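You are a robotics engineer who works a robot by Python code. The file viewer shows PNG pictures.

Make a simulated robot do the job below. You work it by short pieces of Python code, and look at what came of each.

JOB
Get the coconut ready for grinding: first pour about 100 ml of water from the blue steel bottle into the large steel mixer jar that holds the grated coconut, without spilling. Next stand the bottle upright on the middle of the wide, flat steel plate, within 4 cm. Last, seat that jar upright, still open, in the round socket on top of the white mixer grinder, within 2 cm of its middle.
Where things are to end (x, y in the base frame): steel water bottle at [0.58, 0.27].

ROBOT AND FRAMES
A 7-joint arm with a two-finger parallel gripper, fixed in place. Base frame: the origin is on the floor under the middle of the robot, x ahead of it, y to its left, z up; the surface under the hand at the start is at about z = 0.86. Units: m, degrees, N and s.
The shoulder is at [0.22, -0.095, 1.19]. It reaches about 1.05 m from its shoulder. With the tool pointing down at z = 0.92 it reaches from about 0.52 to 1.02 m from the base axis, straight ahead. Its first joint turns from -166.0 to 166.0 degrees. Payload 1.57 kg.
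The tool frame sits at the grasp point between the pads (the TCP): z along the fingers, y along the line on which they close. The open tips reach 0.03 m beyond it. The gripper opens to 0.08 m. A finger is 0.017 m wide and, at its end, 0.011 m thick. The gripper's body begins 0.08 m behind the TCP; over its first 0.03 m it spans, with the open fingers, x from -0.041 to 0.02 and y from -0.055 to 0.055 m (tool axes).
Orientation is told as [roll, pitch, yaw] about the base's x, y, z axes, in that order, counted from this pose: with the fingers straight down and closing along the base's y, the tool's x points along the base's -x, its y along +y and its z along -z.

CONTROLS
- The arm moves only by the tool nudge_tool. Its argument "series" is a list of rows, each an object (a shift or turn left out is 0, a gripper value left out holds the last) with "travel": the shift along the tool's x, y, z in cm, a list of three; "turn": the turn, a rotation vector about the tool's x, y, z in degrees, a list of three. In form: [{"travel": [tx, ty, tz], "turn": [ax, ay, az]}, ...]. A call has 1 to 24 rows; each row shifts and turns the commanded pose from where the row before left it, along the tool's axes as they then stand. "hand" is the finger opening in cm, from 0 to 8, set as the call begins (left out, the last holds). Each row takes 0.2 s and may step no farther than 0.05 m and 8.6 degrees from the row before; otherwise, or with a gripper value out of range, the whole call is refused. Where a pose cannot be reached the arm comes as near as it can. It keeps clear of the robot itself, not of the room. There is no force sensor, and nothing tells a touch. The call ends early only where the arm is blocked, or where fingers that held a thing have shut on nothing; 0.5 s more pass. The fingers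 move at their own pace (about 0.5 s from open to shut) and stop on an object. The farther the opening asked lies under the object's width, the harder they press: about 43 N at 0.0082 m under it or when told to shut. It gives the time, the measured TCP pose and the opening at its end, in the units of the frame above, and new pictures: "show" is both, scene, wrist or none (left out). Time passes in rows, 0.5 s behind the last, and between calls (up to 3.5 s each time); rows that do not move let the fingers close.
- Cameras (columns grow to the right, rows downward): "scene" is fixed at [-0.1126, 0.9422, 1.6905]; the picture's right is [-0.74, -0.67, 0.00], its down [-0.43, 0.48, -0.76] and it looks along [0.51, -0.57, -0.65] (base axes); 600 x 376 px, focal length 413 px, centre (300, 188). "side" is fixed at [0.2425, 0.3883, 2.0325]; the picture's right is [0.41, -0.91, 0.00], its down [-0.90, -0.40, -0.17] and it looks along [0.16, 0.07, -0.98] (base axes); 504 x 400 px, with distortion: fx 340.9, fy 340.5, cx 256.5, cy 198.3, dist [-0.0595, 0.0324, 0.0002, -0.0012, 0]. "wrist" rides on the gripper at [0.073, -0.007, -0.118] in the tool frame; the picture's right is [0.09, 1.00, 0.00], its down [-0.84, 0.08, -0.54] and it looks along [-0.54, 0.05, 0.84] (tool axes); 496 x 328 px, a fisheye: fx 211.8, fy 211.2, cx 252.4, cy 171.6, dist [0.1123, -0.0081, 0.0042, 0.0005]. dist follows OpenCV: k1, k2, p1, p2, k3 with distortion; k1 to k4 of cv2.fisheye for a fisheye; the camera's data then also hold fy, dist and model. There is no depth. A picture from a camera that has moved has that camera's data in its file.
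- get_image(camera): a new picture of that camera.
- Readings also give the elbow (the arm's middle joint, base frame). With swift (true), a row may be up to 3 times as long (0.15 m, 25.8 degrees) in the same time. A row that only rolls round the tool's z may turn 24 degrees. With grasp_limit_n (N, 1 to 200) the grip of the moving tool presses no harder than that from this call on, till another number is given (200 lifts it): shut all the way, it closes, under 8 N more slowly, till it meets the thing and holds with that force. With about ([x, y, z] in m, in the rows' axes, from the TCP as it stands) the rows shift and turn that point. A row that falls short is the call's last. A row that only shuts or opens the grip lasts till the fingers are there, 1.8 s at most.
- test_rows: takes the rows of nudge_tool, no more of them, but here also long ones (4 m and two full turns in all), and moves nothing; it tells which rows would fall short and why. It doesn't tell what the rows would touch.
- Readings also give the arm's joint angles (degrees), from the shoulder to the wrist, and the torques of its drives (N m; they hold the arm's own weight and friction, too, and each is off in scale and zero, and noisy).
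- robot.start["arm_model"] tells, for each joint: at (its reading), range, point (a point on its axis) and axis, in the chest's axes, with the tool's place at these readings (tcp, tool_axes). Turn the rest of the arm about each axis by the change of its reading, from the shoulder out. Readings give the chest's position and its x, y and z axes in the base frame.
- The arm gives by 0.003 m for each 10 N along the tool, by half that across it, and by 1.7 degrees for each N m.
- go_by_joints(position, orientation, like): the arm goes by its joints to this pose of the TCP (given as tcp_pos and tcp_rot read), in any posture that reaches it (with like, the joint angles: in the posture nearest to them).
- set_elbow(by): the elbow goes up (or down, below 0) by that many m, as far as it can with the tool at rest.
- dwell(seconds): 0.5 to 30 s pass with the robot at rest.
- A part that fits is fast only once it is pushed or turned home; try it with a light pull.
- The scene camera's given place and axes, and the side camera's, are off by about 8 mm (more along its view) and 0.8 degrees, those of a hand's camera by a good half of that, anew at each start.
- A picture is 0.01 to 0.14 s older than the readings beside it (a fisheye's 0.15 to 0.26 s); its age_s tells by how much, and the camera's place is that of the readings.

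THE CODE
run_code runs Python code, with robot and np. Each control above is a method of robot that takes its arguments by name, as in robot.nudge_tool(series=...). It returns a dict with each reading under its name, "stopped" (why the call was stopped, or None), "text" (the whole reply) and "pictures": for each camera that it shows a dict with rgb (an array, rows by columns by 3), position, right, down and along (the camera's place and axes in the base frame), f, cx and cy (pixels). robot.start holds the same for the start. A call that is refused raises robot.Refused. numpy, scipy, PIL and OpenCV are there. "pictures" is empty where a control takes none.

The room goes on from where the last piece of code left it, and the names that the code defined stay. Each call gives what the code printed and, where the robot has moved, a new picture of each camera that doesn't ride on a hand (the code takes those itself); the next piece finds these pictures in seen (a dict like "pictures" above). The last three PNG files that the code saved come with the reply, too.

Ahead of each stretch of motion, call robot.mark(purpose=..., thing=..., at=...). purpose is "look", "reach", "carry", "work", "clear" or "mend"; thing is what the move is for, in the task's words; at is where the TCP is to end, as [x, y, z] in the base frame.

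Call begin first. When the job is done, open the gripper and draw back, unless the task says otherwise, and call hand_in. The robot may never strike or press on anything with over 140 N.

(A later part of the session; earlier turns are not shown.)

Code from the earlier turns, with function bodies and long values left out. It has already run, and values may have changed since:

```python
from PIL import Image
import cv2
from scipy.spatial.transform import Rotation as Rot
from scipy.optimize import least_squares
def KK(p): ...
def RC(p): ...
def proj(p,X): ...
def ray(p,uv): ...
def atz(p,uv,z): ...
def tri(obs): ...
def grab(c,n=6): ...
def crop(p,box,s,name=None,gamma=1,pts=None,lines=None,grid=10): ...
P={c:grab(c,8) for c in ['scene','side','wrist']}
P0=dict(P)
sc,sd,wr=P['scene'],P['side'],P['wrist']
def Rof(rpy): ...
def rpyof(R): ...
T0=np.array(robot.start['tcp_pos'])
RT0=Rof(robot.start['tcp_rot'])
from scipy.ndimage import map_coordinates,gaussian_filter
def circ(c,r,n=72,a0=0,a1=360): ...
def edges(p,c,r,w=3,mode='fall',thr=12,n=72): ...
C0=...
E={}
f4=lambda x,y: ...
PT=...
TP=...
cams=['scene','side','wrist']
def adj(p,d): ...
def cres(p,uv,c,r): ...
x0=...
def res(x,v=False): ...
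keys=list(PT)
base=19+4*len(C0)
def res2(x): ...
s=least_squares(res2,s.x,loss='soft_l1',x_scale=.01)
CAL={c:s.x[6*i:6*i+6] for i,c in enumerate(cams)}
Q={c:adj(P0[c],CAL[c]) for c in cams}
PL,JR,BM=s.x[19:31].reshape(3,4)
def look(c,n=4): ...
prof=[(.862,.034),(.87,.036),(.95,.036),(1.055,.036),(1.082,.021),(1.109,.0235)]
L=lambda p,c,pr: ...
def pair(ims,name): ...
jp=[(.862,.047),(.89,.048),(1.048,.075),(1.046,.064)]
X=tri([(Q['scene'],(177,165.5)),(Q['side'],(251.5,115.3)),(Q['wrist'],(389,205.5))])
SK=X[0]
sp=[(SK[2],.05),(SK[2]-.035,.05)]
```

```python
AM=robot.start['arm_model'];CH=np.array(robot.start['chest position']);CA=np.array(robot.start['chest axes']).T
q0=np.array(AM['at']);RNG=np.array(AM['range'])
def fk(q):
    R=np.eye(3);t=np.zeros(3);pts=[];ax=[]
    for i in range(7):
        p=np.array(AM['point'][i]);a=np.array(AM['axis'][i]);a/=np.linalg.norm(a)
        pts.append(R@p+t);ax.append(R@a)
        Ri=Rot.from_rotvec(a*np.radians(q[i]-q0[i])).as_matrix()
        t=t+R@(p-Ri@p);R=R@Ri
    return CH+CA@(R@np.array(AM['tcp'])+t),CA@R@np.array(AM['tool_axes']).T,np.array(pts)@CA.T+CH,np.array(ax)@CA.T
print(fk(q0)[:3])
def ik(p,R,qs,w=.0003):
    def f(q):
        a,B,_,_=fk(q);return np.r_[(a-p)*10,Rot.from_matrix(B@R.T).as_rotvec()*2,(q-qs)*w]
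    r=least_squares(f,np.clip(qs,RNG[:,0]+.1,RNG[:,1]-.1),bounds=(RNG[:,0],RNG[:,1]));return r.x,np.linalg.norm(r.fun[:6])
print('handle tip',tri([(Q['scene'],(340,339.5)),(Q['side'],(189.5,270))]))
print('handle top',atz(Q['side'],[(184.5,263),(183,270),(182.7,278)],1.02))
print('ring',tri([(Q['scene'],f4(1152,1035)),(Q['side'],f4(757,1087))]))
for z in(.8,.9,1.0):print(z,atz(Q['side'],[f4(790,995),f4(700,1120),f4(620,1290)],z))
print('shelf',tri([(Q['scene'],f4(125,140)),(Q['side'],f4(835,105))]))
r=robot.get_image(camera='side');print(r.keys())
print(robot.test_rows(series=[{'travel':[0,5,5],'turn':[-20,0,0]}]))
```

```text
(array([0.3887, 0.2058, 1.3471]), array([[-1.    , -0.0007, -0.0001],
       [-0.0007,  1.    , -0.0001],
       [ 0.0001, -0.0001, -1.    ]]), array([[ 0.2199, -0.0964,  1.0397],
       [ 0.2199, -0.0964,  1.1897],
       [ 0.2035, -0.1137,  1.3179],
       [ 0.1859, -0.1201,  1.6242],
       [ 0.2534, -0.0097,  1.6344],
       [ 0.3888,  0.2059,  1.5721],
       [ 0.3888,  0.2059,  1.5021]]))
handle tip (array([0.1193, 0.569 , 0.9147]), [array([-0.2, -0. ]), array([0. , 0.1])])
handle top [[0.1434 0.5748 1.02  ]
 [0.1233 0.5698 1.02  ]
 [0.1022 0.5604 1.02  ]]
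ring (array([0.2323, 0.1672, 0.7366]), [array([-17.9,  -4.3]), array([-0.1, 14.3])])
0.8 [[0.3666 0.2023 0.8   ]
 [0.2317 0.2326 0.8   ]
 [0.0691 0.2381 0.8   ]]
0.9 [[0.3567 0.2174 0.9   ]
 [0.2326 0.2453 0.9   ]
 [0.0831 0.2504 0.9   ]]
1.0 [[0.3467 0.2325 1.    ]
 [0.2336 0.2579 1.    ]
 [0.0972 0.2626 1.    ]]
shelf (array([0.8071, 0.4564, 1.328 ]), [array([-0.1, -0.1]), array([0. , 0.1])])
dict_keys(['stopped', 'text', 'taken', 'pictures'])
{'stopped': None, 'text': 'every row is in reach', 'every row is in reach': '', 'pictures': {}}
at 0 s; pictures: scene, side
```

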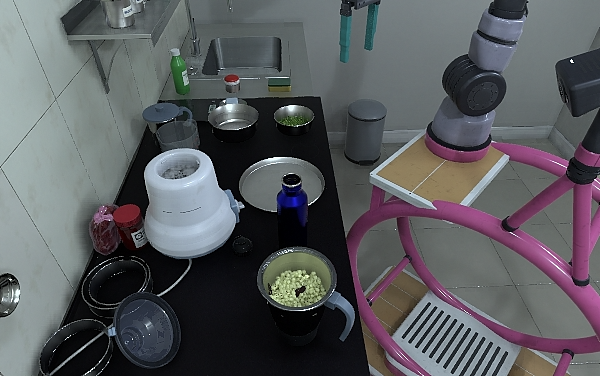

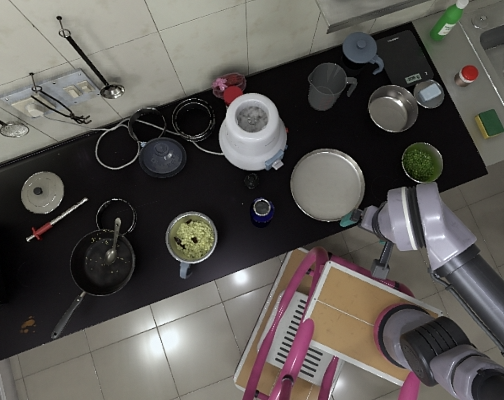

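```python
from scipy.spatial.transform import Slerp
from scipy.interpolate import CubicSpline,PchipInterpolator
Z=np.array([0,0,1.])
def hd(a): return np.array([np.cos(np.radians(a)),np.sin(np.radians(a)),0])
def Rg(psi,p): return Rof([0,-(90-p),psi])
def sm(t): t=np.clip(t,0,1);return t*t*(3-2*t)
def slerp(A,B,t): return A@Rot.from_rotvec(Rot.from_matrix(A.T@B).as_rotvec()*t).as_matrix()
def bez(ps,t):
    ps=[np.array(p,float) for p in ps]
    while len(ps)>1: ps=[a+(b-a)*t for a,b in zip(ps,ps[1:])]
    return ps[0]
def rows(cur,path):
    p,R=cur;out=[]
    for p2,R2 in path:
        out.append({'travel':[float(v) for v in R.T@(p2-p)*100],'turn':[float(v) for v in np.degrees(Rot.from_matrix(R.T@R2).as_rotvec())]});p,R=p2,R2
    return out
def mx(rs): return max(np.linalg.norm(r['travel']) for r in rs).round(2),max(np.linalg.norm(r['turn']) for r in rs).round(2)
def boxd(X,lo,hi): return np.linalg.norm(np.maximum(0,np.maximum(np.array(lo)-X,X-np.array(hi))))
def sim(path,q,every=3):
    for i,(p,R) in enumerate(path):
        q,e=ik(p,R,q);_,_,pts,_=fk(q);cam=p+R@[.076,-.007,-.122]
        if i%every==0 or i==len(path)-1: print(i,p.round(3),q.round(0),round(e,4),'elb',pts[3].round(2),'wr',pts[5].round(2),'plat w/c %.3f %.3f'%(boxd(pts[5],[0,-.19,0],[.335,.195,1.005]),boxd(cam,[0,-.19,0],[.335,.195,1.005])))
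    return q
PSI=70;RB=Rg(PSI,30);GB=np.array([BM[0],BM[1],.98])-.004*RB[:,2]
PRE=GB-.06*hd(PSI)+.085*Z
CMD=(T0.copy(),Rof([0,0,0]))
N=16
pathA=[(bez([T0,T0+[-.01,.06,-.03],PRE-.03*hd(PSI)+.08*Z,PRE],sm(t)),slerp(CMD[1],RB,sm(t*1.05))) for t in np.arange(1,N+1)/N]
pathB=[(PRE+(GB-PRE)*sm(t),RB) for t in np.arange(1,9)/8]
print(mx(rows(CMD,pathA)));q=sim(pathA+pathB,q0)
print(robot.test_rows(series=rows(CMD,pathA+pathB))['text'])
AL=142;d=hd(AL);nax=np.cross(Z,d)
mt=RB.T@(BM[:3]-GB)
def pourpose(th,M): 
    R=Rot.from_rotvec(nax*np.radians(th)).as_matrix()@RB;return M-R@mt,R
pp=[pourpose(0,BM[:3]+.06*Z)]+[pourpose(th,np.r_[JR[:2],1.12+(85-th)*.0015]) for th in(45,60,75,90)]
q2=sim(pp,q,1)
pl=[pp[1],pp[0],(GB+np.r_[PL[:2]-BM[:2],.06],RB),(GB+np.r_[PL[:2]-BM[:2],0],RB)]
sim(pl,q2,1)
print(robot.test_rows(series=rows(CMD,pathA[1::2]+[pathB[-1]]+pp+pl))['text'])
for k in(.8,.9,1,1.1):print(Q['scene']['position']+k*ray(Q['scene'],(558,80))[0])
```

```text
(np.float64(3.63), np.float64(8.81))
0 [0.389 0.209 1.346] [-47. -11.  12. 114. -25.  90.  31.] 0.0 elb [ 0.19 -0.12  1.62] wr [0.39 0.21 1.57] plat w/c 0.568 0.462
3 [0.383 0.236 1.324] [-49. -12.  15. 119. -22.  73.  33.] 0.0 elb [ 0.18 -0.13  1.62] wr [0.35 0.21 1.54] plat w/c 0.540 0.425
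6 [0.37  0.285 1.256] [-51. -11.  21. 132. -22.  39.  43.] 0.0001 elb [ 0.18 -0.12  1.62] wr [0.3  0.21 1.46] plat w/c 0.451 0.326
9 [0.357 0.334 1.163] [ -39.    2.   41.  145. -127.   21.  143.] 0.0014 elb [ 0.24 -0.04  1.62] wr [0.28 0.2  1.32] plat w/c 0.317 0.192
12 [0.354 0.364 1.091] [ -35.   27.   49.  147. -164.   56.  136.] 0.1634 elb [0.38 0.05 1.57] wr [0.28 0.21 1.22] plat w/c 0.220 0.096
15 [0.356 0.373 1.067] [ -19.   49.   71.  147. -164.   75.  104.] 0.2291 elb [0.53 0.05 1.46] wr [0.29 0.21 1.21] plat w/c 0.201 0.070
18 [0.362 0.391 1.04 ] [ -23.   50.   65.  144. -164.   73.  105.] 0.2988 elb [0.52 0.07 1.45] wr [0.29 0.23 1.19] plat w/c 0.186 0.066
21 [0.373 0.421 0.995] [ -31.   52.   56.  137. -164.   69.  108.] 0.3992 elb [0.51 0.11 1.44] wr [0.3  0.27 1.15] plat w/c 0.165 0.088
23 [0.376 0.43  0.982] [ -33.   53.   53.  135. -164.   68.  109.] 0.4239 elb [0.5  0.13 1.43] wr [0.3  0.28 1.14] plat w/c 0.161 0.097
would fall short: row 11, 12, 13, 14, 15, 16, 17, 18, 19, 20, 21, 22, 23, 24 (row 11: joint 4 at its end (1 is at the shoulder); short by 0.01 m and 3.0 degrees; another posture of the arm reaches the last pose)
0 [0.376 0.43  1.042] [ -23.   53.   65.  138. -164.   70.  103.] 0.2491 elb [0.53 0.08 1.44] wr [0.31 0.27 1.18] plat w/c 0.192 0.102
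1 [0.289 0.528 1.092] [ -59.   47.   52.  116. -138.   91.   54.] 0.0003 elb [0.37 0.21 1.47] wr [0.15 0.4  1.21] plat w/c 0.296 0.236
2 [0.305 0.516 1.096] [ -65.   46.   46.  114. -136.   97.   41.] 0.0001 elb [0.34 0.21 1.47] wr [0.14 0.41 1.2 ] plat w/c 0.294 0.237
3 [0.315 0.508 1.104] [ -71.   45.   38.  113. -135.  103.   28.] 0.0001 elb [0.3  0.22 1.48] wr [0.13 0.42 1.19] plat w/c 0.292 0.245
4 [0.318 0.506 1.114] [ -79.   45.   30.  110. -136.  109.   14.] 0.0001 elb [0.26 0.23 1.47] wr [0.11 0.43 1.17] plat w/c 0.289 0.258
0 [0.289 0.528 1.092] [ -57.   49.   55.  116. -141.   94.   52.] 0.0002 elb [0.38 0.21 1.46] wr [0.15 0.4  1.21] plat w/c 0.296 0.236
1 [0.376 0.43  1.042] [ -23.   53.   65.  138. -164.   70.  103.] 0.2491 elb [0.53 0.08 1.44] wr [0.31 0.27 1.18] plat w/c 0.192 0.102
2 [0.577 0.265 1.042] [  31.   84.   81.  143. -164.   51.   58.] 0.001 elb [ 0.61 -0.29  1.23] wr [0.51 0.08 1.15] plat w/c 0.230 0.202
3 [0.577 0.265 0.982] [  35.  112.   83.  141. -164.   64.   26.] 0.0025 elb [ 0.57 -0.29  1.02] wr [0.51 0.08 1.09] plat w/c 0.197 0.199
would fall short: row 6, 7, 8, 9, 10, 11, 16, 17, 18 (row 6: joint 4 at its end (1 is at the shoulder); short by 0.038 m and 10.0 degrees; another posture of the arm reaches the last pose)
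[-0.005   0.2088  1.3883]
[0.0086 0.1172 1.3506]
[0.0221 0.0255 1.3129]
[ 0.0356 -0.0661  1.2753]
at 0 s; pictures: scene, side
```

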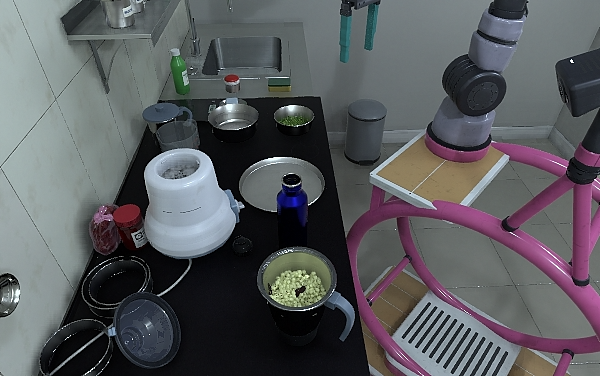

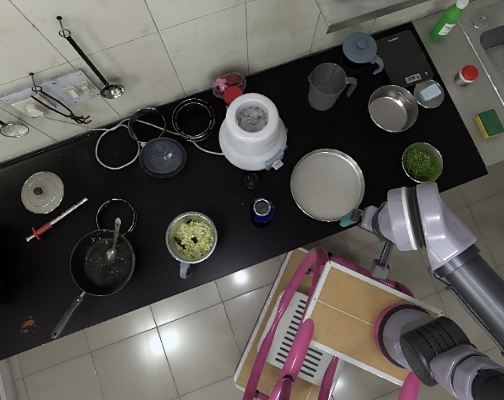

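```python
PTS=np.array(AM['point']);AXS=np.array(AM['axis']);AXS/=np.linalg.norm(AXS,axis=1)[:,None]
KS=[np.array([[0,-a[2],a[1]],[a[2],0,-a[0]],[-a[1],a[0],0]]) for a in AXS];TA=np.array(AM['tool_axes']).T;TC=np.array(AM['tcp']);I3=np.eye(3)
def fk(q):
    R=I3;t=np.zeros(3);pts=[];ax=[]
    for i in range(7):
        p=PTS[i];pts.append(R@p+t);ax.append(R@AXS[i]);a=np.radians(q[i]-q0[i])
        Ri=I3+np.sin(a)*KS[i]+(1-np.cos(a))*KS[i]@KS[i]
        t=t+R@(p-Ri@p);R=R@Ri
    return CH+CA@(R@TC+t),CA@R@TA,np.array(pts)@CA.T+CH,np.array(ax)@CA.T
def ik(p,R,qs,it=40):
    q=np.array(qs,float)
    for k in range(it):
        a,B,pts,ax=fk(q);e=np.r_[p-a,.3*cv2.Rodrigues(R@B.T)[0].ravel()]
        if np.linalg.norm(e)<2e-5:break
        J=np.vstack([np.cross(ax,a-pts).T,.3*ax.T])
        for _ in range(3):
            dq=np.degrees(J.T@np.linalg.solve(J@J.T+1e-4*np.eye(6),e));dq*=min(1,20/abs(dq).max())
            bad=((q>=RNG[:,1]-1e-6)&(dq>0))|((q<=RNG[:,0]+1e-6)&(dq<0))
            if not bad.any():break
            J[:,bad]=0
        q=np.clip(q+dq,RNG[:,0],RNG[:,1])
    return q,np.linalg.norm(e)
rng=np.random.default_rng(0)
def sols(p,R,n=25):
    S=[]
    for i in range(n):
        qs=np.r_[rng.uniform(-110,-20),rng.uniform(10,60),rng.uniform(-60,60),125,rng.uniform(-160,160,3)]
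        q,e=ik(p,R,qs)
        if e<1e-3:S.append(q)
    return sorted(S,key=lambda q:(q[5]>0,q[2]))
FL=np.diag([-1.,-1,1])
for psi in(20,45,70,100,130):
  for up in(0,1):
    R=Rg(psi,30)@(FL if up else I3);S=sols(GB,R)
    print('psi',psi,'camup',up)
    for sg in(-1,1):
        T=[q for q in S if q[5]*sg>0]
        if T:print('   ',min(T,key=lambda q:abs(q[2])).round(0),len(T))
```

```text
psi 20 camup 0
    [-88.  46.   6. 122.  99. -72.   5.] 13
    [ -93.   46.    1.  122. -118.   68.  148.] 11
psi 20 camup 1
    [ -73.   49.   24.  122.  100.  -87. -172.] 12
    [ -98.   46.   -5.  122. -115.   63.  -30.] 10
psi 45 camup 0
    [-86.  43.   1. 134.  62. -69.  16.] 12
    [ -58.   50.   34.  134. -163.   90.  132.] 10
psi 45 camup 1
    [ -79.   44.    9.  134.   65.  -73. -167.] 10
    [ -95.   44.   -8.  134. -155.   63.  -15.] 15
psi 70 camup 0
    [-72.  43.   4. 139.  26. -73.  18.] 15
    [-105.   49.  -33.  139.  158.   72. -172.] 8
psi 70 camup 1
    [ -73.   43.    2.  139.   26.  -73. -161.] 18
    [-81.  43.  -6. 139. 164.  72. -15.] 2
psi 100 camup 0
    [-60.  43.   1. 134. -22. -68.  20.] 13
    [-58.  43.   3. 134. 122.  67. 162.] 10
psi 100 camup 1
    [ -48.   44.   14.  134.  -22.  -61. -171.] 11
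    [-63.  43.  -3. 134. 120.  70. -16.] 14
psi 130 camup 0
    [-53.  46.   0. 120. -66. -68.  34.] 14
    [-73.  50. -24. 120.  76.  89. 172.] 8
psi 130 camup 1
    [ -52.   46.    2.  120.  -67.  -66. -147.] 14
    [-51.  46.   3. 120.  77.  66.  -3.] 10
at 0 s; pictures: none, as the robot has not moved
```

```python
PSI=20;RB=Rg(PSI,28);GB=np.array([BM[0],BM[1],.975])-.003*RB[:,2]
PRE=GB-.08*hd(PSI)+.06*Z
N=16
pathA=[(bez([T0,T0+[-.03,.1,-.04],PRE-.05*hd(PSI)+.06*Z,PRE],sm(t)),slerp(CMD[1],RB,sm(t))) for t in np.arange(1,N+1)/N]
pathB=[(PRE+(GB-PRE)*sm(t),RB) for t in np.arange(1,9)/8]
print(mx(rows(CMD,pathA)));q=sim(pathA+pathB,q0,2)
print(robot.test_rows(series=rows(CMD,pathA+pathB))['text'])
mt=RB.T@(BM[:3]-GB);ut=RB.T@Z
def rollR(th):
    ph=np.arccos((np.cos(np.radians(th))-ut[2]**2)/(1-ut[2]**2)-1e-12);return RB@Rot.from_rotvec([0,0,-ph]).as_matrix()
def pourpose(th,M):
    R=rollR(th);return M-R@mt,R
pp=[pourpose(0,BM[:3]+.06*Z)]+[pourpose(th,np.r_[JR[:2],1.12+(85-th)*.0015]) for th in(45,60,75,95)]
print([(R@ut).round(2) for p,R in pp])
q2=sim(pp,q,1)
RP=Rg(-5,28)
pl=[pp[1],pp[0],(GB+np.r_[PL[:2]-BM[:2],.06],RP),(GB+np.r_[PL[:2]-BM[:2],0],RP)]
sim(pl,q2,1)
print(robot.test_rows(series=rows(CMD,pathA[1::2]+[pathB[-1]]+pp+pl))['text'])
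```

```text
(np.float64(4.38), np.float64(6.05))
0 [0.388 0.211 1.346] [-47. -10.  13. 114. -25.  90.  32.] 0.0 elb [ 0.19 -0.12  1.62] wr [0.39 0.21 1.57] plat w/c 0.568 0.462
2 [0.379 0.234 1.332] [-48.  -9.  16. 115. -26.  83.  40.] 0.0 elb [ 0.19 -0.11  1.62] wr [0.36 0.23 1.56] plat w/c 0.552 0.441
4 [0.359 0.273 1.296] [-51.  -6.  24. 119. -32.  72.  56.] 0.0 elb [ 0.2  -0.09  1.63] wr [0.3  0.26 1.51] plat w/c 0.513 0.394
6 [0.33  0.316 1.235] [-55.   1.  33. 123. -49.  62.  83.] 0.0 elb [ 0.23 -0.05  1.62] wr [0.24 0.29 1.44] plat w/c 0.445 0.322
8 [0.303 0.355 1.163] [-65.  15.  35. 126. -77.  65. 112.] 0.0 elb [0.26 0.04 1.6 ] wr [0.17 0.32 1.34] plat w/c 0.360 0.243
10 [0.289 0.383 1.098] [-77.  28.  30. 127. -98.  75. 128.] 0.0 elb [0.25 0.13 1.56] wr [0.13 0.33 1.25] plat w/c 0.281 0.186
12 [0.29  0.398 1.057] [ -84.   36.   24.  126. -111.   83.  134.] 0.0 elb [0.23 0.19 1.52] wr [0.11 0.34 1.18] plat w/c 0.227 0.161
14 [0.298 0.404 1.038] [ -87.   40.   20.  126. -117.   87.  137.] 0.0 elb [0.22 0.21 1.5 ] wr [0.11 0.34 1.15] plat w/c 0.200 0.156
16 [0.303 0.406 1.034] [ -87.   41.   19.  126. -118.   87.  137.] 0.0 elb [0.22 0.22 1.49] wr [0.12 0.34 1.14] plat w/c 0.196 0.156
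18 [0.324 0.413 1.017] [ -85.   43.   18.  125. -121.   86.  139.] 0.0 elb [0.23 0.23 1.48] wr [0.14 0.35 1.12] plat w/c 0.191 0.163
20 [0.351 0.423 0.995] [ -83.   46.   16.  123. -124.   84.  141.] 0.0 elb [0.25 0.24 1.46] wr [0.16 0.36 1.1 ] plat w/c 0.187 0.173
22 [0.372 0.431 0.979] [ -82.   48.   15.  122. -127.   82.  142.] 0.0 elb [0.26 0.25 1.45] wr [0.19 0.36 1.08] plat w/c 0.186 0.180
23 [0.375 0.432 0.976] [ -82.   49.   14.  121. -127.   82.  142.] 0.0 elb [0.26 0.25 1.45] wr [0.19 0.36 1.08] plat w/c 0.186 0.181
every row is in reach
[array([-0.,  0.,  1.]), array([-0.38,  0.59,  0.71]), array([-0.53,  0.68,  0.5 ]), array([-0.67,  0.69,  0.26]), array([-0.82,  0.56, -0.09])]
0 [0.375 0.432 1.036] [ -81.   41.   16.  123. -123.   81.  136.] 0.0 elb [0.26 0.22 1.49] wr [0.19 0.36 1.14] plat w/c 0.218 0.183
1 [0.269 0.506 1.088] [ -95.   41.   13.  107. -107.   84.   69.] 0.0 elb [0.18 0.22 1.49] wr [0.08 0.44 1.19] plat w/c 0.308 0.232
2 [0.289 0.494 1.093] [ -94.   39.   11.  110. -107.   81.   53.] 0.0 elb [0.19 0.21 1.5 ] wr [0.1  0.43 1.2 ] plat w/c 0.302 0.228
3 [0.307 0.493 1.102] [ -94.   37.    9.  111. -107.   79.   35.] 0.0 elb [0.2  0.2  1.51] wr [0.12 0.43 1.21] plat w/c 0.307 0.247
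4 [0.327 0.51  1.118] [ -93.   36.    7.  109. -105.   76.    6.] 0.0 elb [0.2  0.19 1.52] wr [0.14 0.44 1.22] plat w/c 0.330 0.300
0 [0.269 0.506 1.088] [ -95.   41.   12.  107. -107.   84.   69.] 0.0 elb [0.18 0.22 1.49] wr [0.08 0.44 1.19] plat w/c 0.308 0.232
1 [0.375 0.432 1.036] [ -82.   41.   14.  123. -122.   79.  137.] 0.0 elb [0.25 0.21 1.49] wr [0.19 0.36 1.14] plat w/c 0.218 0.183
2 [0.575 0.267 1.036] [ -62.   37.    6.  131. -122.   74.  146.] 0.0 elb [0.35 0.17 1.51] wr [0.38 0.28 1.14] plat w/c 0.169 0.126
3 [0.575 0.267 0.976] [ -63.   46.    5.  129. -127.   76.  153.] 0.0 elb [0.37 0.21 1.46] wr [0.38 0.28 1.08] plat w/c 0.125 0.124
every row is in reach
at 0 s; pictures: scene, side
```

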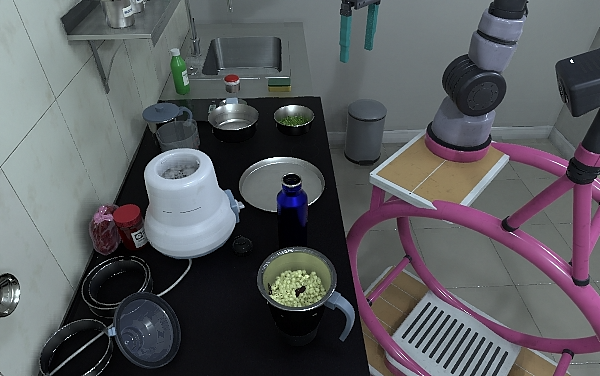

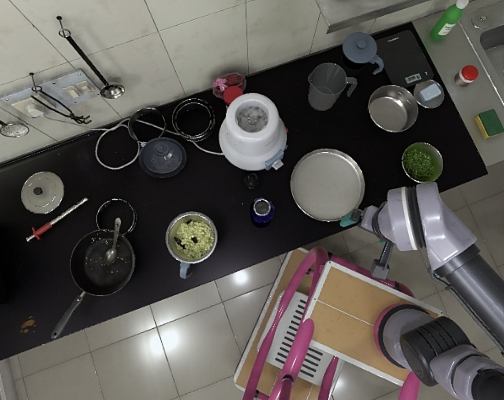

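```python
LOG=[]
def rec(r,tag=''):
    LOG.append(dict(tag=tag,t=r['t'],p=np.array(r['tcp_pos']),R=Rof(r['tcp_rot']),q=np.array(r['joint angles']),tau=np.array(r['joint torques']),w=r['gripper_width']));return LOG[-1]
def go(path,tag='',v=True,**kw):
    global CMD
    r=robot.nudge_tool(series=rows(CMD,path),**kw);CMD=(path[-1][0].copy(),path[-1][1].copy());m=rec(r,tag)
    if v or r['stopped']:print('t',r['t'],'stop',r['stopped'],'p',m['p'],'err mm',((m['p']-CMD[0])*1000).round(1),'deg',np.degrees(Rot.from_matrix(CMD[1].T@m['R']).as_rotvec()).round(2),'w',m['w'],'\n q',m['q'],'tau',m['tau'])
    return r
robot.mark(purpose='reach',thing='blue steel bottle',at=GB.tolist())
r=go(pathA,'empty')
W1=look('wrist')
prof=[(.862,.034),(.87,.036),(.92,.036),(.975,.036),(1.055,.036),(1.082,.021),(1.108,.0235)]
crop(W1,(0,0,496,328),3,'a.png',.6,lines=L(W1,BM,prof),grid=20)
```

```text
t 4.2 stop None p [0.3    0.4056 1.0367] err mm [0.3 1.  0.3] deg [-0.25  0.1   0.19] w 0.0801 
 q [ -87.6   40.5   19.4  126.  -117.9   86.9  137.5] tau [ -0.46 -26.61   1.51  -4.61  -0.33   0.43   0.02]
at 4 s; pictures: scene, side, a.png
```

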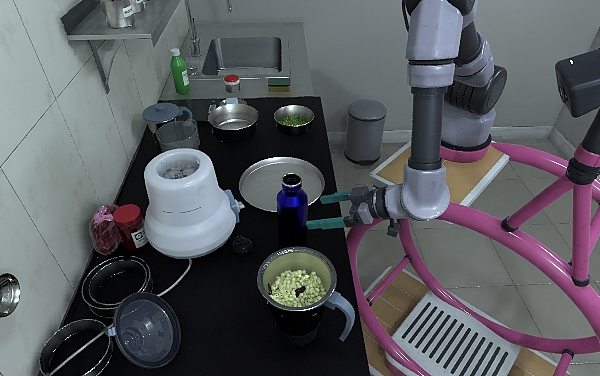

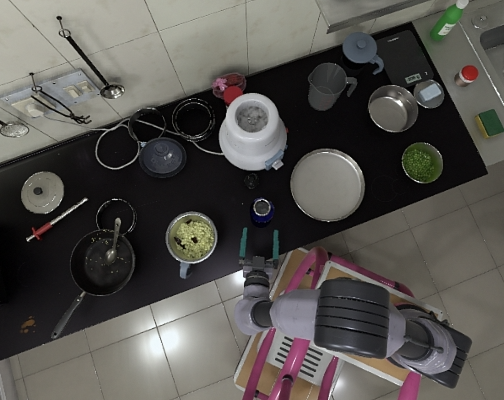

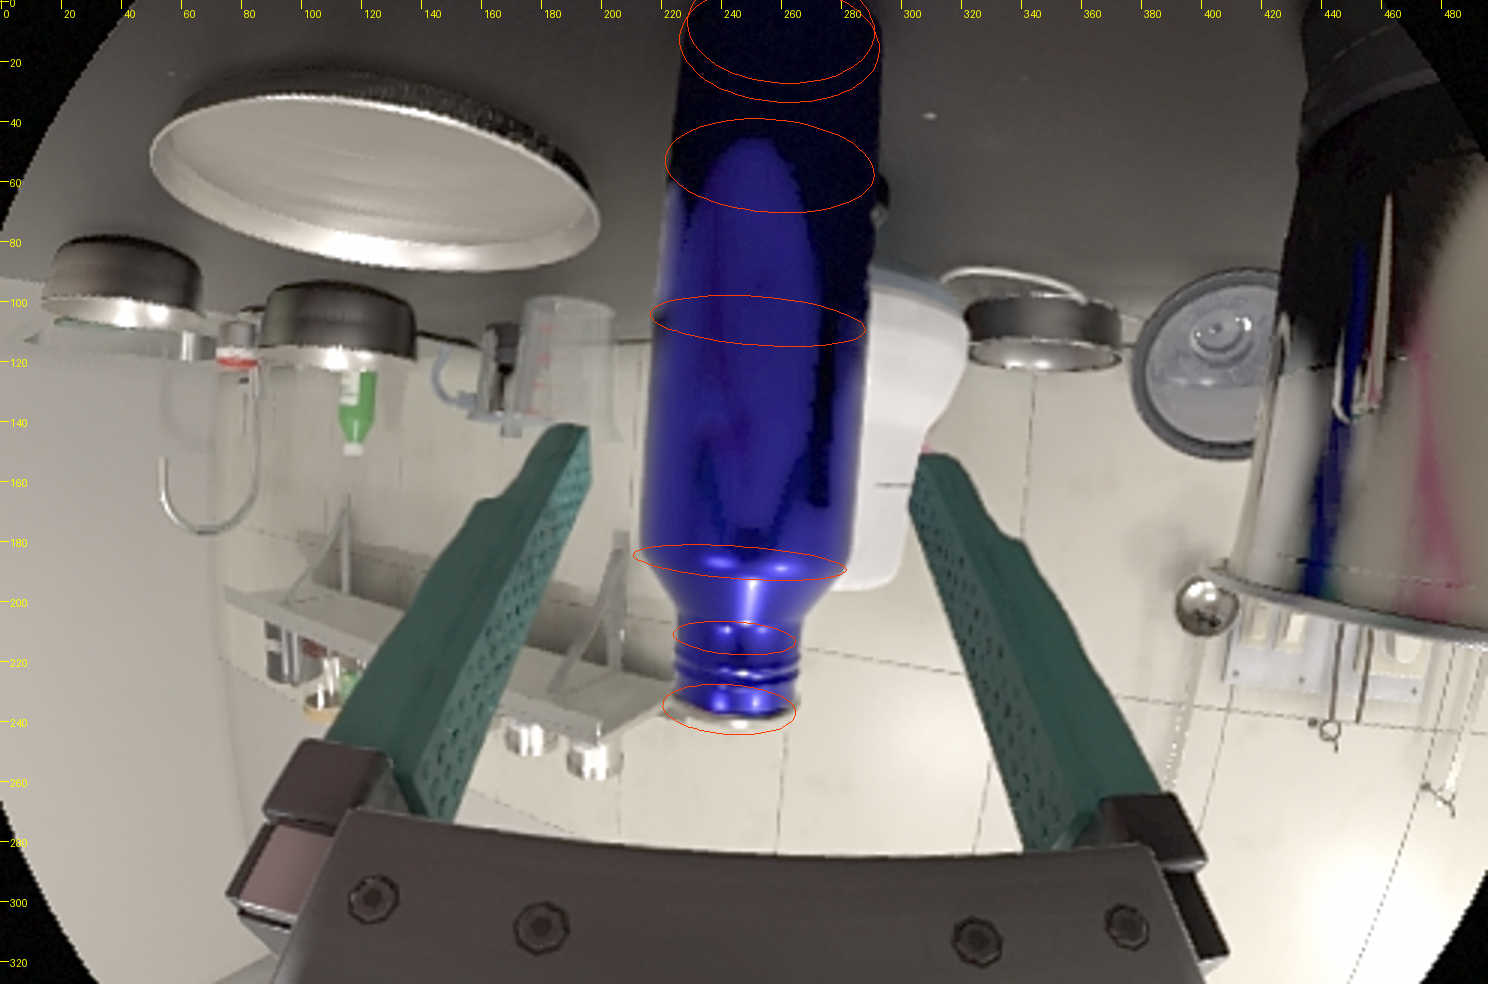

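```python
def axdist(p,uv,c):
    D=ray(p,uv);o=p['position'];h=D[:,:2];hn=np.linalg.norm(h,axis=1);e=np.array(c[:2])-o[:2]
    t=(h@e)/hn**2;off=(h[:,0]*e[1]-h[:,1]*e[0])/hn
    return o[2]+t*D[:,2],off
im=W1['rgb'];g=im[:,:,:2].mean(2)
for v in list(range(10,175,15))+list(range(176,240,3)):
    row=g[v];
    a,b=(205,235) if v<190 else (211,235)
    if v<170: a=int(proj(W1,[BM[0],BM[1],.87+ (v-14)/940])[0,0]-41);b=a+14
    dl=-np.diff(row[a:b]);i=dl.argmax();w=np.clip(dl[max(i-1,0):i+2],0,None);ul=a+.5+np.average(np.arange(max(i-1,0),max(i-1,0)+len(w)),weights=w)
    a,b=(258,298);dl=np.diff(row[a:b]);i=dl.argmax();w=np.clip(dl[max(i-1,0):i+2],0,None);ur=a+.5+np.average(np.arange(max(i-1,0),max(i-1,0)+len(w)),weights=w)
    z,o=axdist(W1,[(ul,v),(ur,v)],BM);print(v,z.round(4),(o*1000).round(1),'r',round(abs(o[0]-o[1])*500,1),'c',round(o.mean()*1000,1))
crop(W1,(200,165,300,250),12,'a.png',.8)
```

```text
10 [0.8683 0.8615] [ 34.6 -36.8] r 35.7 c -1.1
25 [0.8875 0.881 ] [ 34.7 -37.3] r 36.0 c -1.3
40 [0.9056 0.8994] [ 35.  -36.9] r 36.0 c -1.0
55 [0.9228 0.9169] [ 34.8 -37.5] r 36.2 c -1.3
70 [0.9388 0.9335] [ 31.8 -36. ] r 33.9 c -2.1
85 [0.9549 0.9496] [ 32.4 -37. ] r 34.7 c -2.3
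100 [0.9702 0.9652] [ 31.1 -37.3] r 34.2 c -3.1
115 [0.9859 0.9805] [ 34.6 -37.2] r 35.9 c -1.3
130 [1.0008 0.9955] [ 34.6 -37.5] r 36.1 c -1.5
145 [1.0157 1.0104] [ 34.6 -37.2] r 35.9 c -1.3
160 [1.0305 1.0253] [ 34.6 -37.2] r 35.9 c -1.3
176 [1.0465 1.0412] [ 34.4 -37.3] r 35.9 c -1.4
179 [1.0495 1.0443] [ 34.2 -37.2] r 35.7 c -1.5
182 [1.0525 1.0473] [ 33.9 -37.2] r 35.5 c -1.7
185 [1.0555 1.0504] [ 32.6 -36.7] r 34.7 c -2.1
188 [1.0585 1.0535] [ 30.1 -35.9] r 33.0 c -2.9
191 [1.0615 1.0567] [ 28.4 -34.3] r 31.4 c -3.0
194 [1.0645 1.0601] [ 26.3 -32.3] r 29.3 c -3.0
197 [1.0676 1.0635] [ 24.2 -29.6] r 26.9 c -2.7
200 [1.0706 1.0668] [ 22.  -27.5] r 24.7 c -2.8
203 [1.0738 1.0703] [ 20.7 -25.1] r 22.9 c -2.2
206 [1.0769 1.0736] [ 20.1 -23.4] r 21.7 c -1.7
209 [1.0801 1.0769] [ 19.8 -22.8] r 21.3 c -1.5
212 [1.0833 1.0801] [ 19.6 -22.8] r 21.2 c -1.6
215 [1.0865 1.0833] [ 20.3 -22.9] r 21.6 c -1.3
218 [1.0898 1.0865] [ 19.7 -23.4] r 21.6 c -1.8
221 [1.0931 1.0898] [ 20.3 -22.5] r 21.4 c -1.1
224 [1.0963 1.093 ] [ 18.4 -23.3] r 20.8 c -2.5
227 [1.0996 1.0965] [ 18.8 -22.2] r 20.5 c -1.7
230 [1.103  1.0998] [ 20.6 -22.4] r 21.5 c -0.9
233 [1.1064 1.1028] [ 19.3 -24.7] r 22.0 c -2.7
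236 [1.1098 1.1063] [ 22.3 -23.9] r 23.1 c -0.8
239 [1.1132 1.1105] [ 22.5 -18.1] r 20.3 c 2.2
at 4 s; pictures: a.png
```

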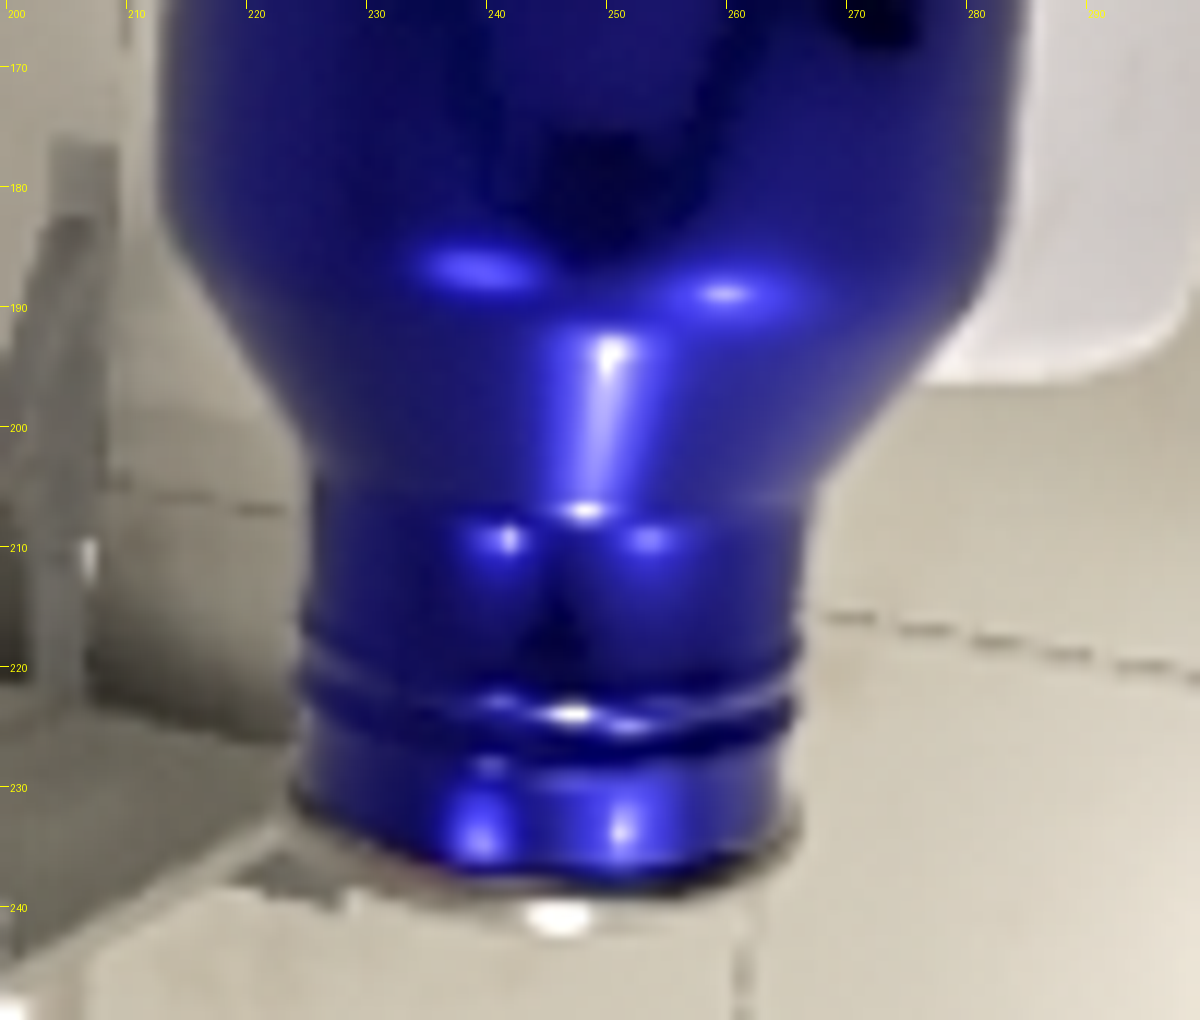

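```python
BC=BM[:3]+.001*RB[:,1];GB=GB+.001*RB[:,1]
pathB=[(PRE+(GB-PRE)*sm(t),RB) for t in np.arange(1,8)/7]
robot.mark(purpose='reach',thing='blue steel bottle',at=GB.tolist())
r=go(pathB,'empty')
W2=look('wrist');a=crop(W2,(0,0,496,328),2,None,.6,lines=L(W2,BC,prof),grid=20)
if not r['stopped']:
    r=go([CMD],'closed',hand=0)
W3=look('wrist');b=crop(W3,(0,0,496,328),2,None,.6,lines=L(W3,BC,prof),grid=20)
pair([a,b],'a.png')
# retained volume versus tilt
HH=np.linspace(.003,.248,500);RR=np.interp(HH,[.003,.008,.192,.214,.248],[.031,.035,.035,.0203,.020])
def vol(th,head=0):
    t=np.radians(th);x0=(HH*np.cos(t)-(.248*np.cos(t)-.020*np.sin(t)+head))/np.sin(t)
    u=np.clip(x0/RR,-1,1);return (RR**2*(np.arccos(u)-u*np.sqrt(1-u*u))).sum()*(HH[1]-HH[0])*1e6
print([(t,round(vol(t))) for t in [20,30,40,45,50,55,60,65,68,70,72,74,76,78,80,82,84,86,88,90]])
```

```text
t 6.0 stop None p [0.3743 0.4323 0.9778] err mm [-0.3 -0.6  1.4] deg [-0.15  0.1   0.19] w 0.0801 
 q [ -82.7   48.3   13.5  121.8 -126.6   81.4  142.7] tau [ -0.17 -29.47   1.24  -3.69  -0.34   0.38   0.09]
t 7.2 stop None p [0.3742 0.4326 0.9778] err mm [-0.4 -0.3  1.4] deg [-0.21 -0.    0.05] w 0.0705 
 q [ -82.7   48.3   13.5  121.7 -126.6   81.3  142.6] tau [ -0.7  -28.53   0.43  -3.79   0.04   0.79   0.05]
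[(20, 814), (30, 809), (40, 802), (45, 797), (50, 788), (55, 773), (60, 752), (65, 723), (68, 698), (70, 677), (72, 652), (74, 620), (76, 579), (78, 525), (80, 460), (82, 390), (84, 319), (86, 249), (88, 181), (90, 119)]
at 7 s; pictures: scene, side, a.png
```

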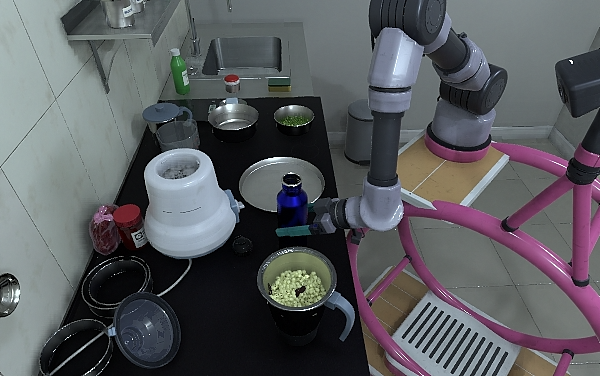

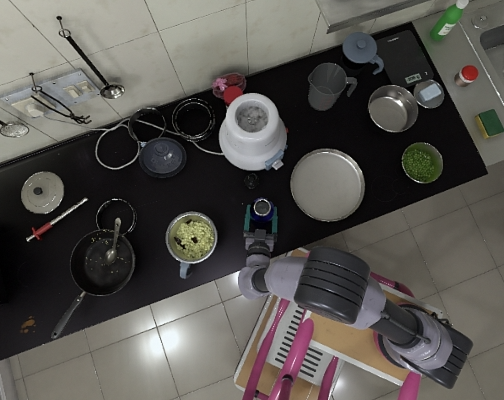

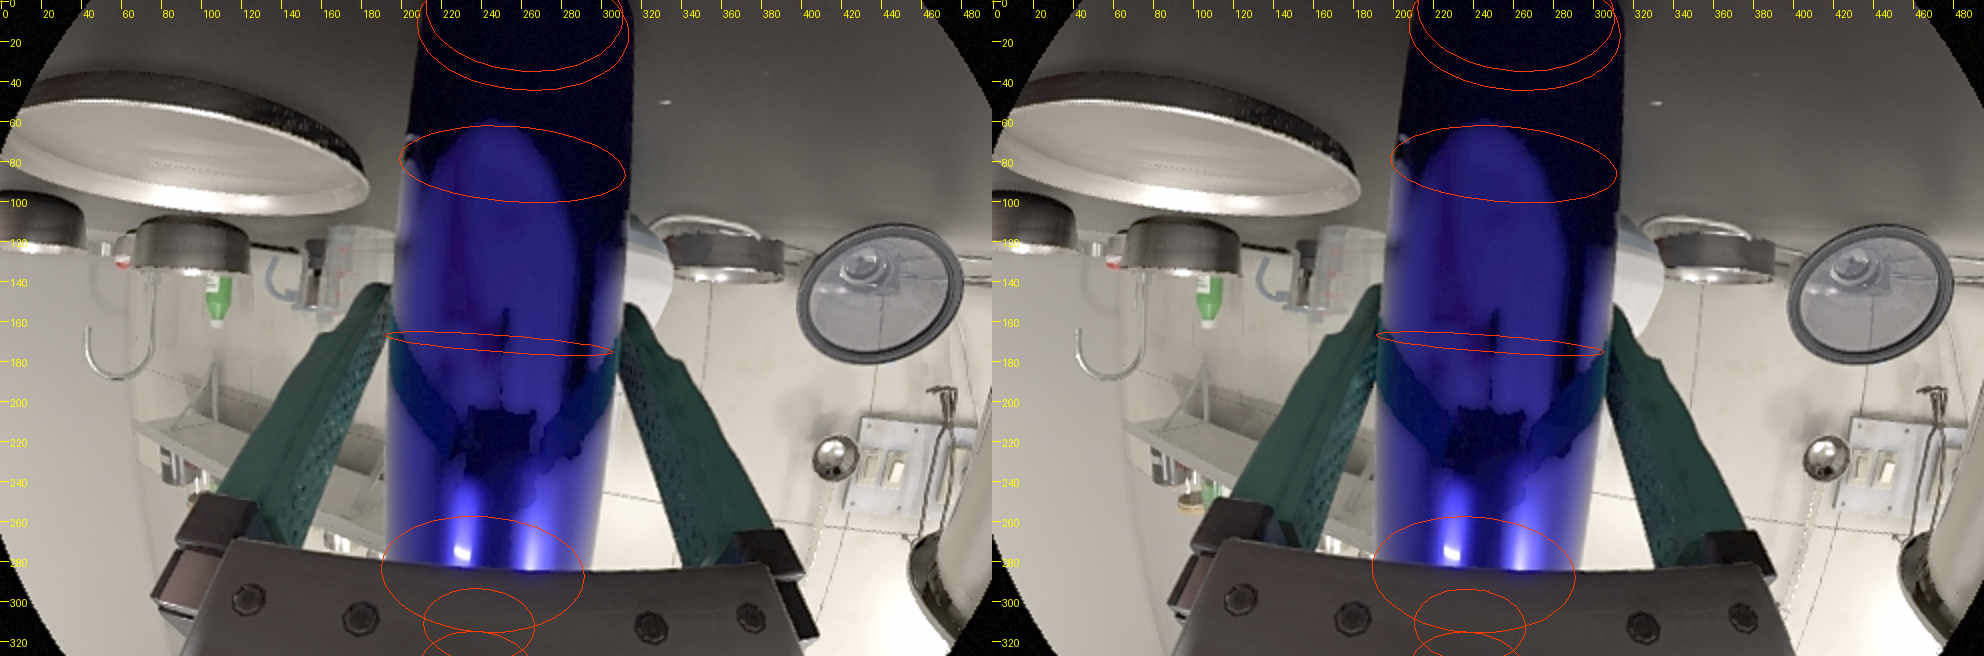

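```python
G0=LOG[-1];mt=RB.T@(BC-GB);utm=G0['R'].T@Z
def Mof(th):
    t=np.radians(th);dz=(.052+.068*np.cos(t))/np.sin(t)
    return np.r_[JR[:2],JR[2]+dz]-.007*hd(136)
def PP(th): return pourpose(th,Mof(th))
aa=np.radians(np.arange(0,360,15))
BP=np.array([RB.T@(np.array([BC[0]+r*np.cos(a),BC[1]+r*np.sin(a),.86+h])-GB) for h in np.linspace(0,.248,40) for r in [np.interp(h,[0,.192,.214,.248],[.036,.036,.022,.023])] for a in aa])
GP=np.array([[x,y,z] for x in(-.0085,.0085) for y in(-.056,.056) for z in np.linspace(-.08,.03,8)]+[[x,y,z] for x in(-.041,0,.02) for y in(-.065,0,.065) for z in(-.08,-.11,-.15,-.2,-.28)]+[[x,y,z] for x in(.05,.1) for y in(-.035,.02) for z in(-.1,-.15)])
def jarcl(X):
    r=np.hypot(X[:,0]-JR[0],X[:,1]-JR[1]);return np.hypot(np.maximum(0,r-.075),np.maximum(0,X[:,2]-JR[2])).min()
p45,R45=PP(45);N=18
pathC=[(bez([GB,GB+[0,0,.08],p45-.04*hd(136)+[0,0,.01],p45],sm(t)),slerp(RB,R45,sm((t-.25)/.75))) for t in np.arange(1,N+1)/N]
print(mx(rows(CMD,pathC)))
cl=[(jarcl(BP@R.T+p),jarcl(GP@R.T+p)) for p,R in pathC+[PP(t) for t in range(50,96,5)]];print(np.array(cl).T.round(3))
tt=robot.test_rows(series=rows(CMD,pathC+[PP(70),PP(92)]))['text'];print(tt)
if np.min(cl)>.012 and 'every' in tt:
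    robot.mark(purpose='carry',thing='blue steel bottle',at=p45.tolist())
    r=go(pathC,'b45')
    S=look('scene');D=look('side');Wv=look('wrist')
def bl(p,m=None,hs=((0,.036),(.192,.036),(.248,.0217))):
    m=m or LOG[-1]
    return [proj(p,(circ([BC[0],BC[1],.86+h],r)-G0['p'])@G0['R']@m['R'].T+m['p']) for h,r in hs]
pair([crop(S,(245,160,365,320),6,None,.7,lines=bl(S)),crop(D,(155,180,290,290),6,None,.7,lines=bl(D))],'a.png')
crop(Wv,(0,0,496,328),2,'b.png',.6,lines=bl(Wv),grid=20)
```

```text
(np.float64(1.68), np.float64(5.69))
[[0.107 0.107 0.106 0.104 0.099 0.093 0.084 0.075 0.065 0.055 0.047 0.039 0.032 0.027 0.022 0.019 0.017 0.016 0.016 0.016 0.016 0.016 0.016 0.016
  0.016 0.016 0.016 0.015]
 [0.057 0.056 0.056 0.054 0.051 0.046 0.043 0.042 0.041 0.034 0.026 0.019 0.012 0.007 0.003 0.001 0.    0.    0.    0.003 0.013 0.022 0.026 0.027
  0.03  0.034 0.038 0.043]]
every row is in reach
Traceback (most recent call last):
  File "code15", line 24, in <module>
    pair([crop(S,(245,160,365,320),6,None,.7,lines=bl(S)),crop(D,(155,180,290,290),6,None,.7,lines=bl(D))],'a.png')
                                                   ~~^^^
  File "code15", line 23, in bl
    return [proj(p,(circ([BC[0],BC[1],.86+h],r)-G0['p'])@G0['R']@m['R'].T+m['p']) for h,r in hs]
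            ~~~~^^^^^^^^^^^^^^^^^^^^^^^^^^^^^^^^^^^^^^^^^^^^^^^^^^^^^^^^^^^^^^^^^
  File "code2", line 9, in proj
    X=np.atleast_2d(np.array(X,float)); c=(X-p['position'])@RC(p)
                                             ~^^^^^^^^^^^^
TypeError: list indices must be integers or slices, not str
at 7 s; pictures: scene, side
```

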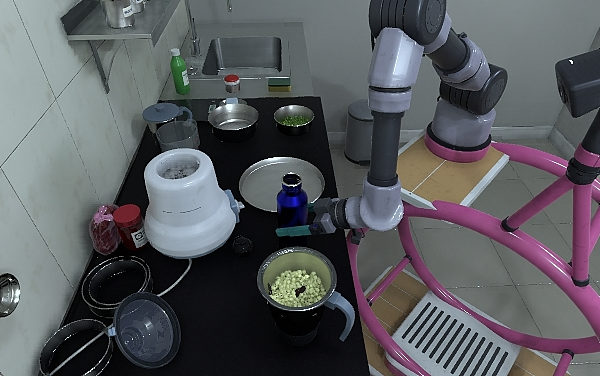

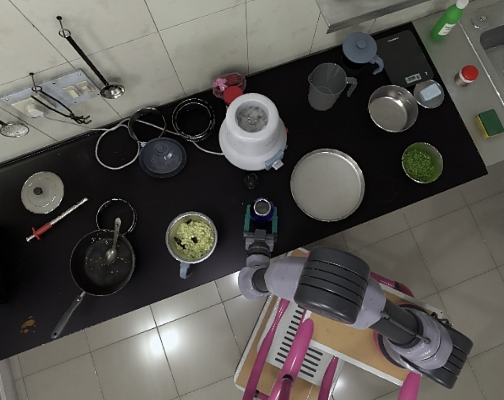

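```python
def Mof(th):
    t=np.radians(th);dz=(.052+.068*np.cos(t))/np.sin(t)+np.interp(th,[45,60,75],[.032,.012,.003])
    return np.r_[JR[:2],JR[2]+dz]-.007*hd(136)
p45,R45=PP(45);N=16
pathC=[(bez([GB,GB+[0,0,.09],p45-.04*hd(136)+[0,0,.01],p45],sm(t)),slerp(RB,R45,sm((t-.22)/.78))) for t in np.arange(1,N+1)/N]
print(mx(rows(CMD,pathC)))
cl=[(jarcl(BP@R.T+p),jarcl(GP@R.T+p)) for p,R in pathC+[PP(t) for t in range(50,96,5)]];print(np.array(cl).T.round(3))
tt=robot.test_rows(series=rows(CMD,pathC+[PP(70),PP(92)]))['text'];print(tt)
if np.min(cl)>.012 and 'every' in tt:
    robot.mark(purpose='carry',thing='blue steel bottle',at=p45.tolist())
    r=go(pathC,'b45')
    S=look('scene');D=look('side');Wv=look('wrist')
    pair([crop(S,(245,160,365,320),6,None,.7,lines=bl(S)),crop(D,(155,180,290,290),6,None,.7,lines=bl(D))],'a.png')
    crop(Wv,(0,0,496,328),2,'b.png',.6,lines=bl(Wv),grid=20)
```

```text
(np.float64(2.19), np.float64(6.15))
[[0.107 0.107 0.105 0.102 0.095 0.087 0.078 0.069 0.061 0.055 0.05  0.046 0.043 0.041 0.039 0.039 0.036 0.032 0.026 0.024 0.022 0.019 0.019 0.019
  0.019 0.018]
 [0.057 0.056 0.055 0.053 0.049 0.048 0.051 0.05  0.046 0.041 0.035 0.031 0.029 0.026 0.024 0.024 0.013 0.01  0.014 0.022 0.03  0.03  0.032 0.036
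  0.04  0.045]]
every row is in reach
at 7 s; pictures: scene, side
```

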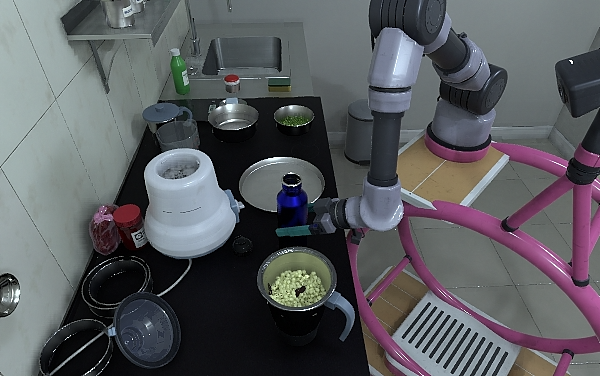

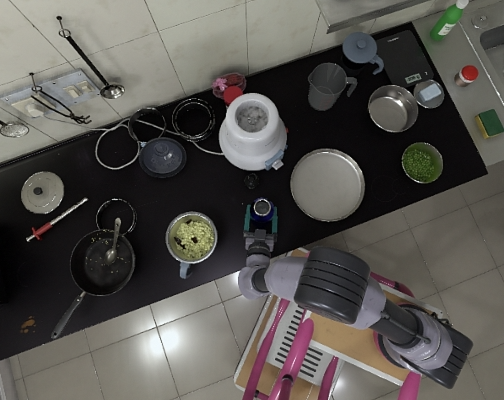

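```python
def Mof(th):
    t=np.radians(th);dz=(.052+.068*np.cos(t))/np.sin(t)+np.interp(th,[45,55,60,75],[.032,.029,.022,.003])
    return np.r_[JR[:2],JR[2]+dz]-.007*hd(136)
cl=[(jarcl(BP@R.T+p),jarcl(GP@R.T+p)) for p,R in pathC+[PP(t) for t in range(50,96,5)]];print(np.min(cl,0))
if np.min(cl)>.012:
    robot.mark(purpose='carry',thing='blue steel bottle',at=p45.tolist())
    r=go(pathC,'b45')
    S=look('scene');D=look('side');Wv=look('wrist')
    pair([crop(S,(245,160,365,320),6,None,.7,lines=bl(S)),crop(D,(155,180,290,290),6,None,.7,lines=bl(D))],'a.png')
    crop(Wv,(0,0,496,328),2,'b.png',.6,lines=bl(Wv),grid=20)
```

```text
[0.0183 0.0149]
t 10.7 stop None p [0.2723 0.5025 1.13  ] err mm [-1.7  1.2  1.8] deg [-0.09  0.18 -0.06] w 0.0705 
 q [ -93.8   35.9   13.8  108.4 -105.7   84.5   64.6] tau [ -0.19 -31.64   0.87  -9.16  -1.28   0.64  -0.09]
at 11 s; pictures: scene, side, a.png, b.png
```

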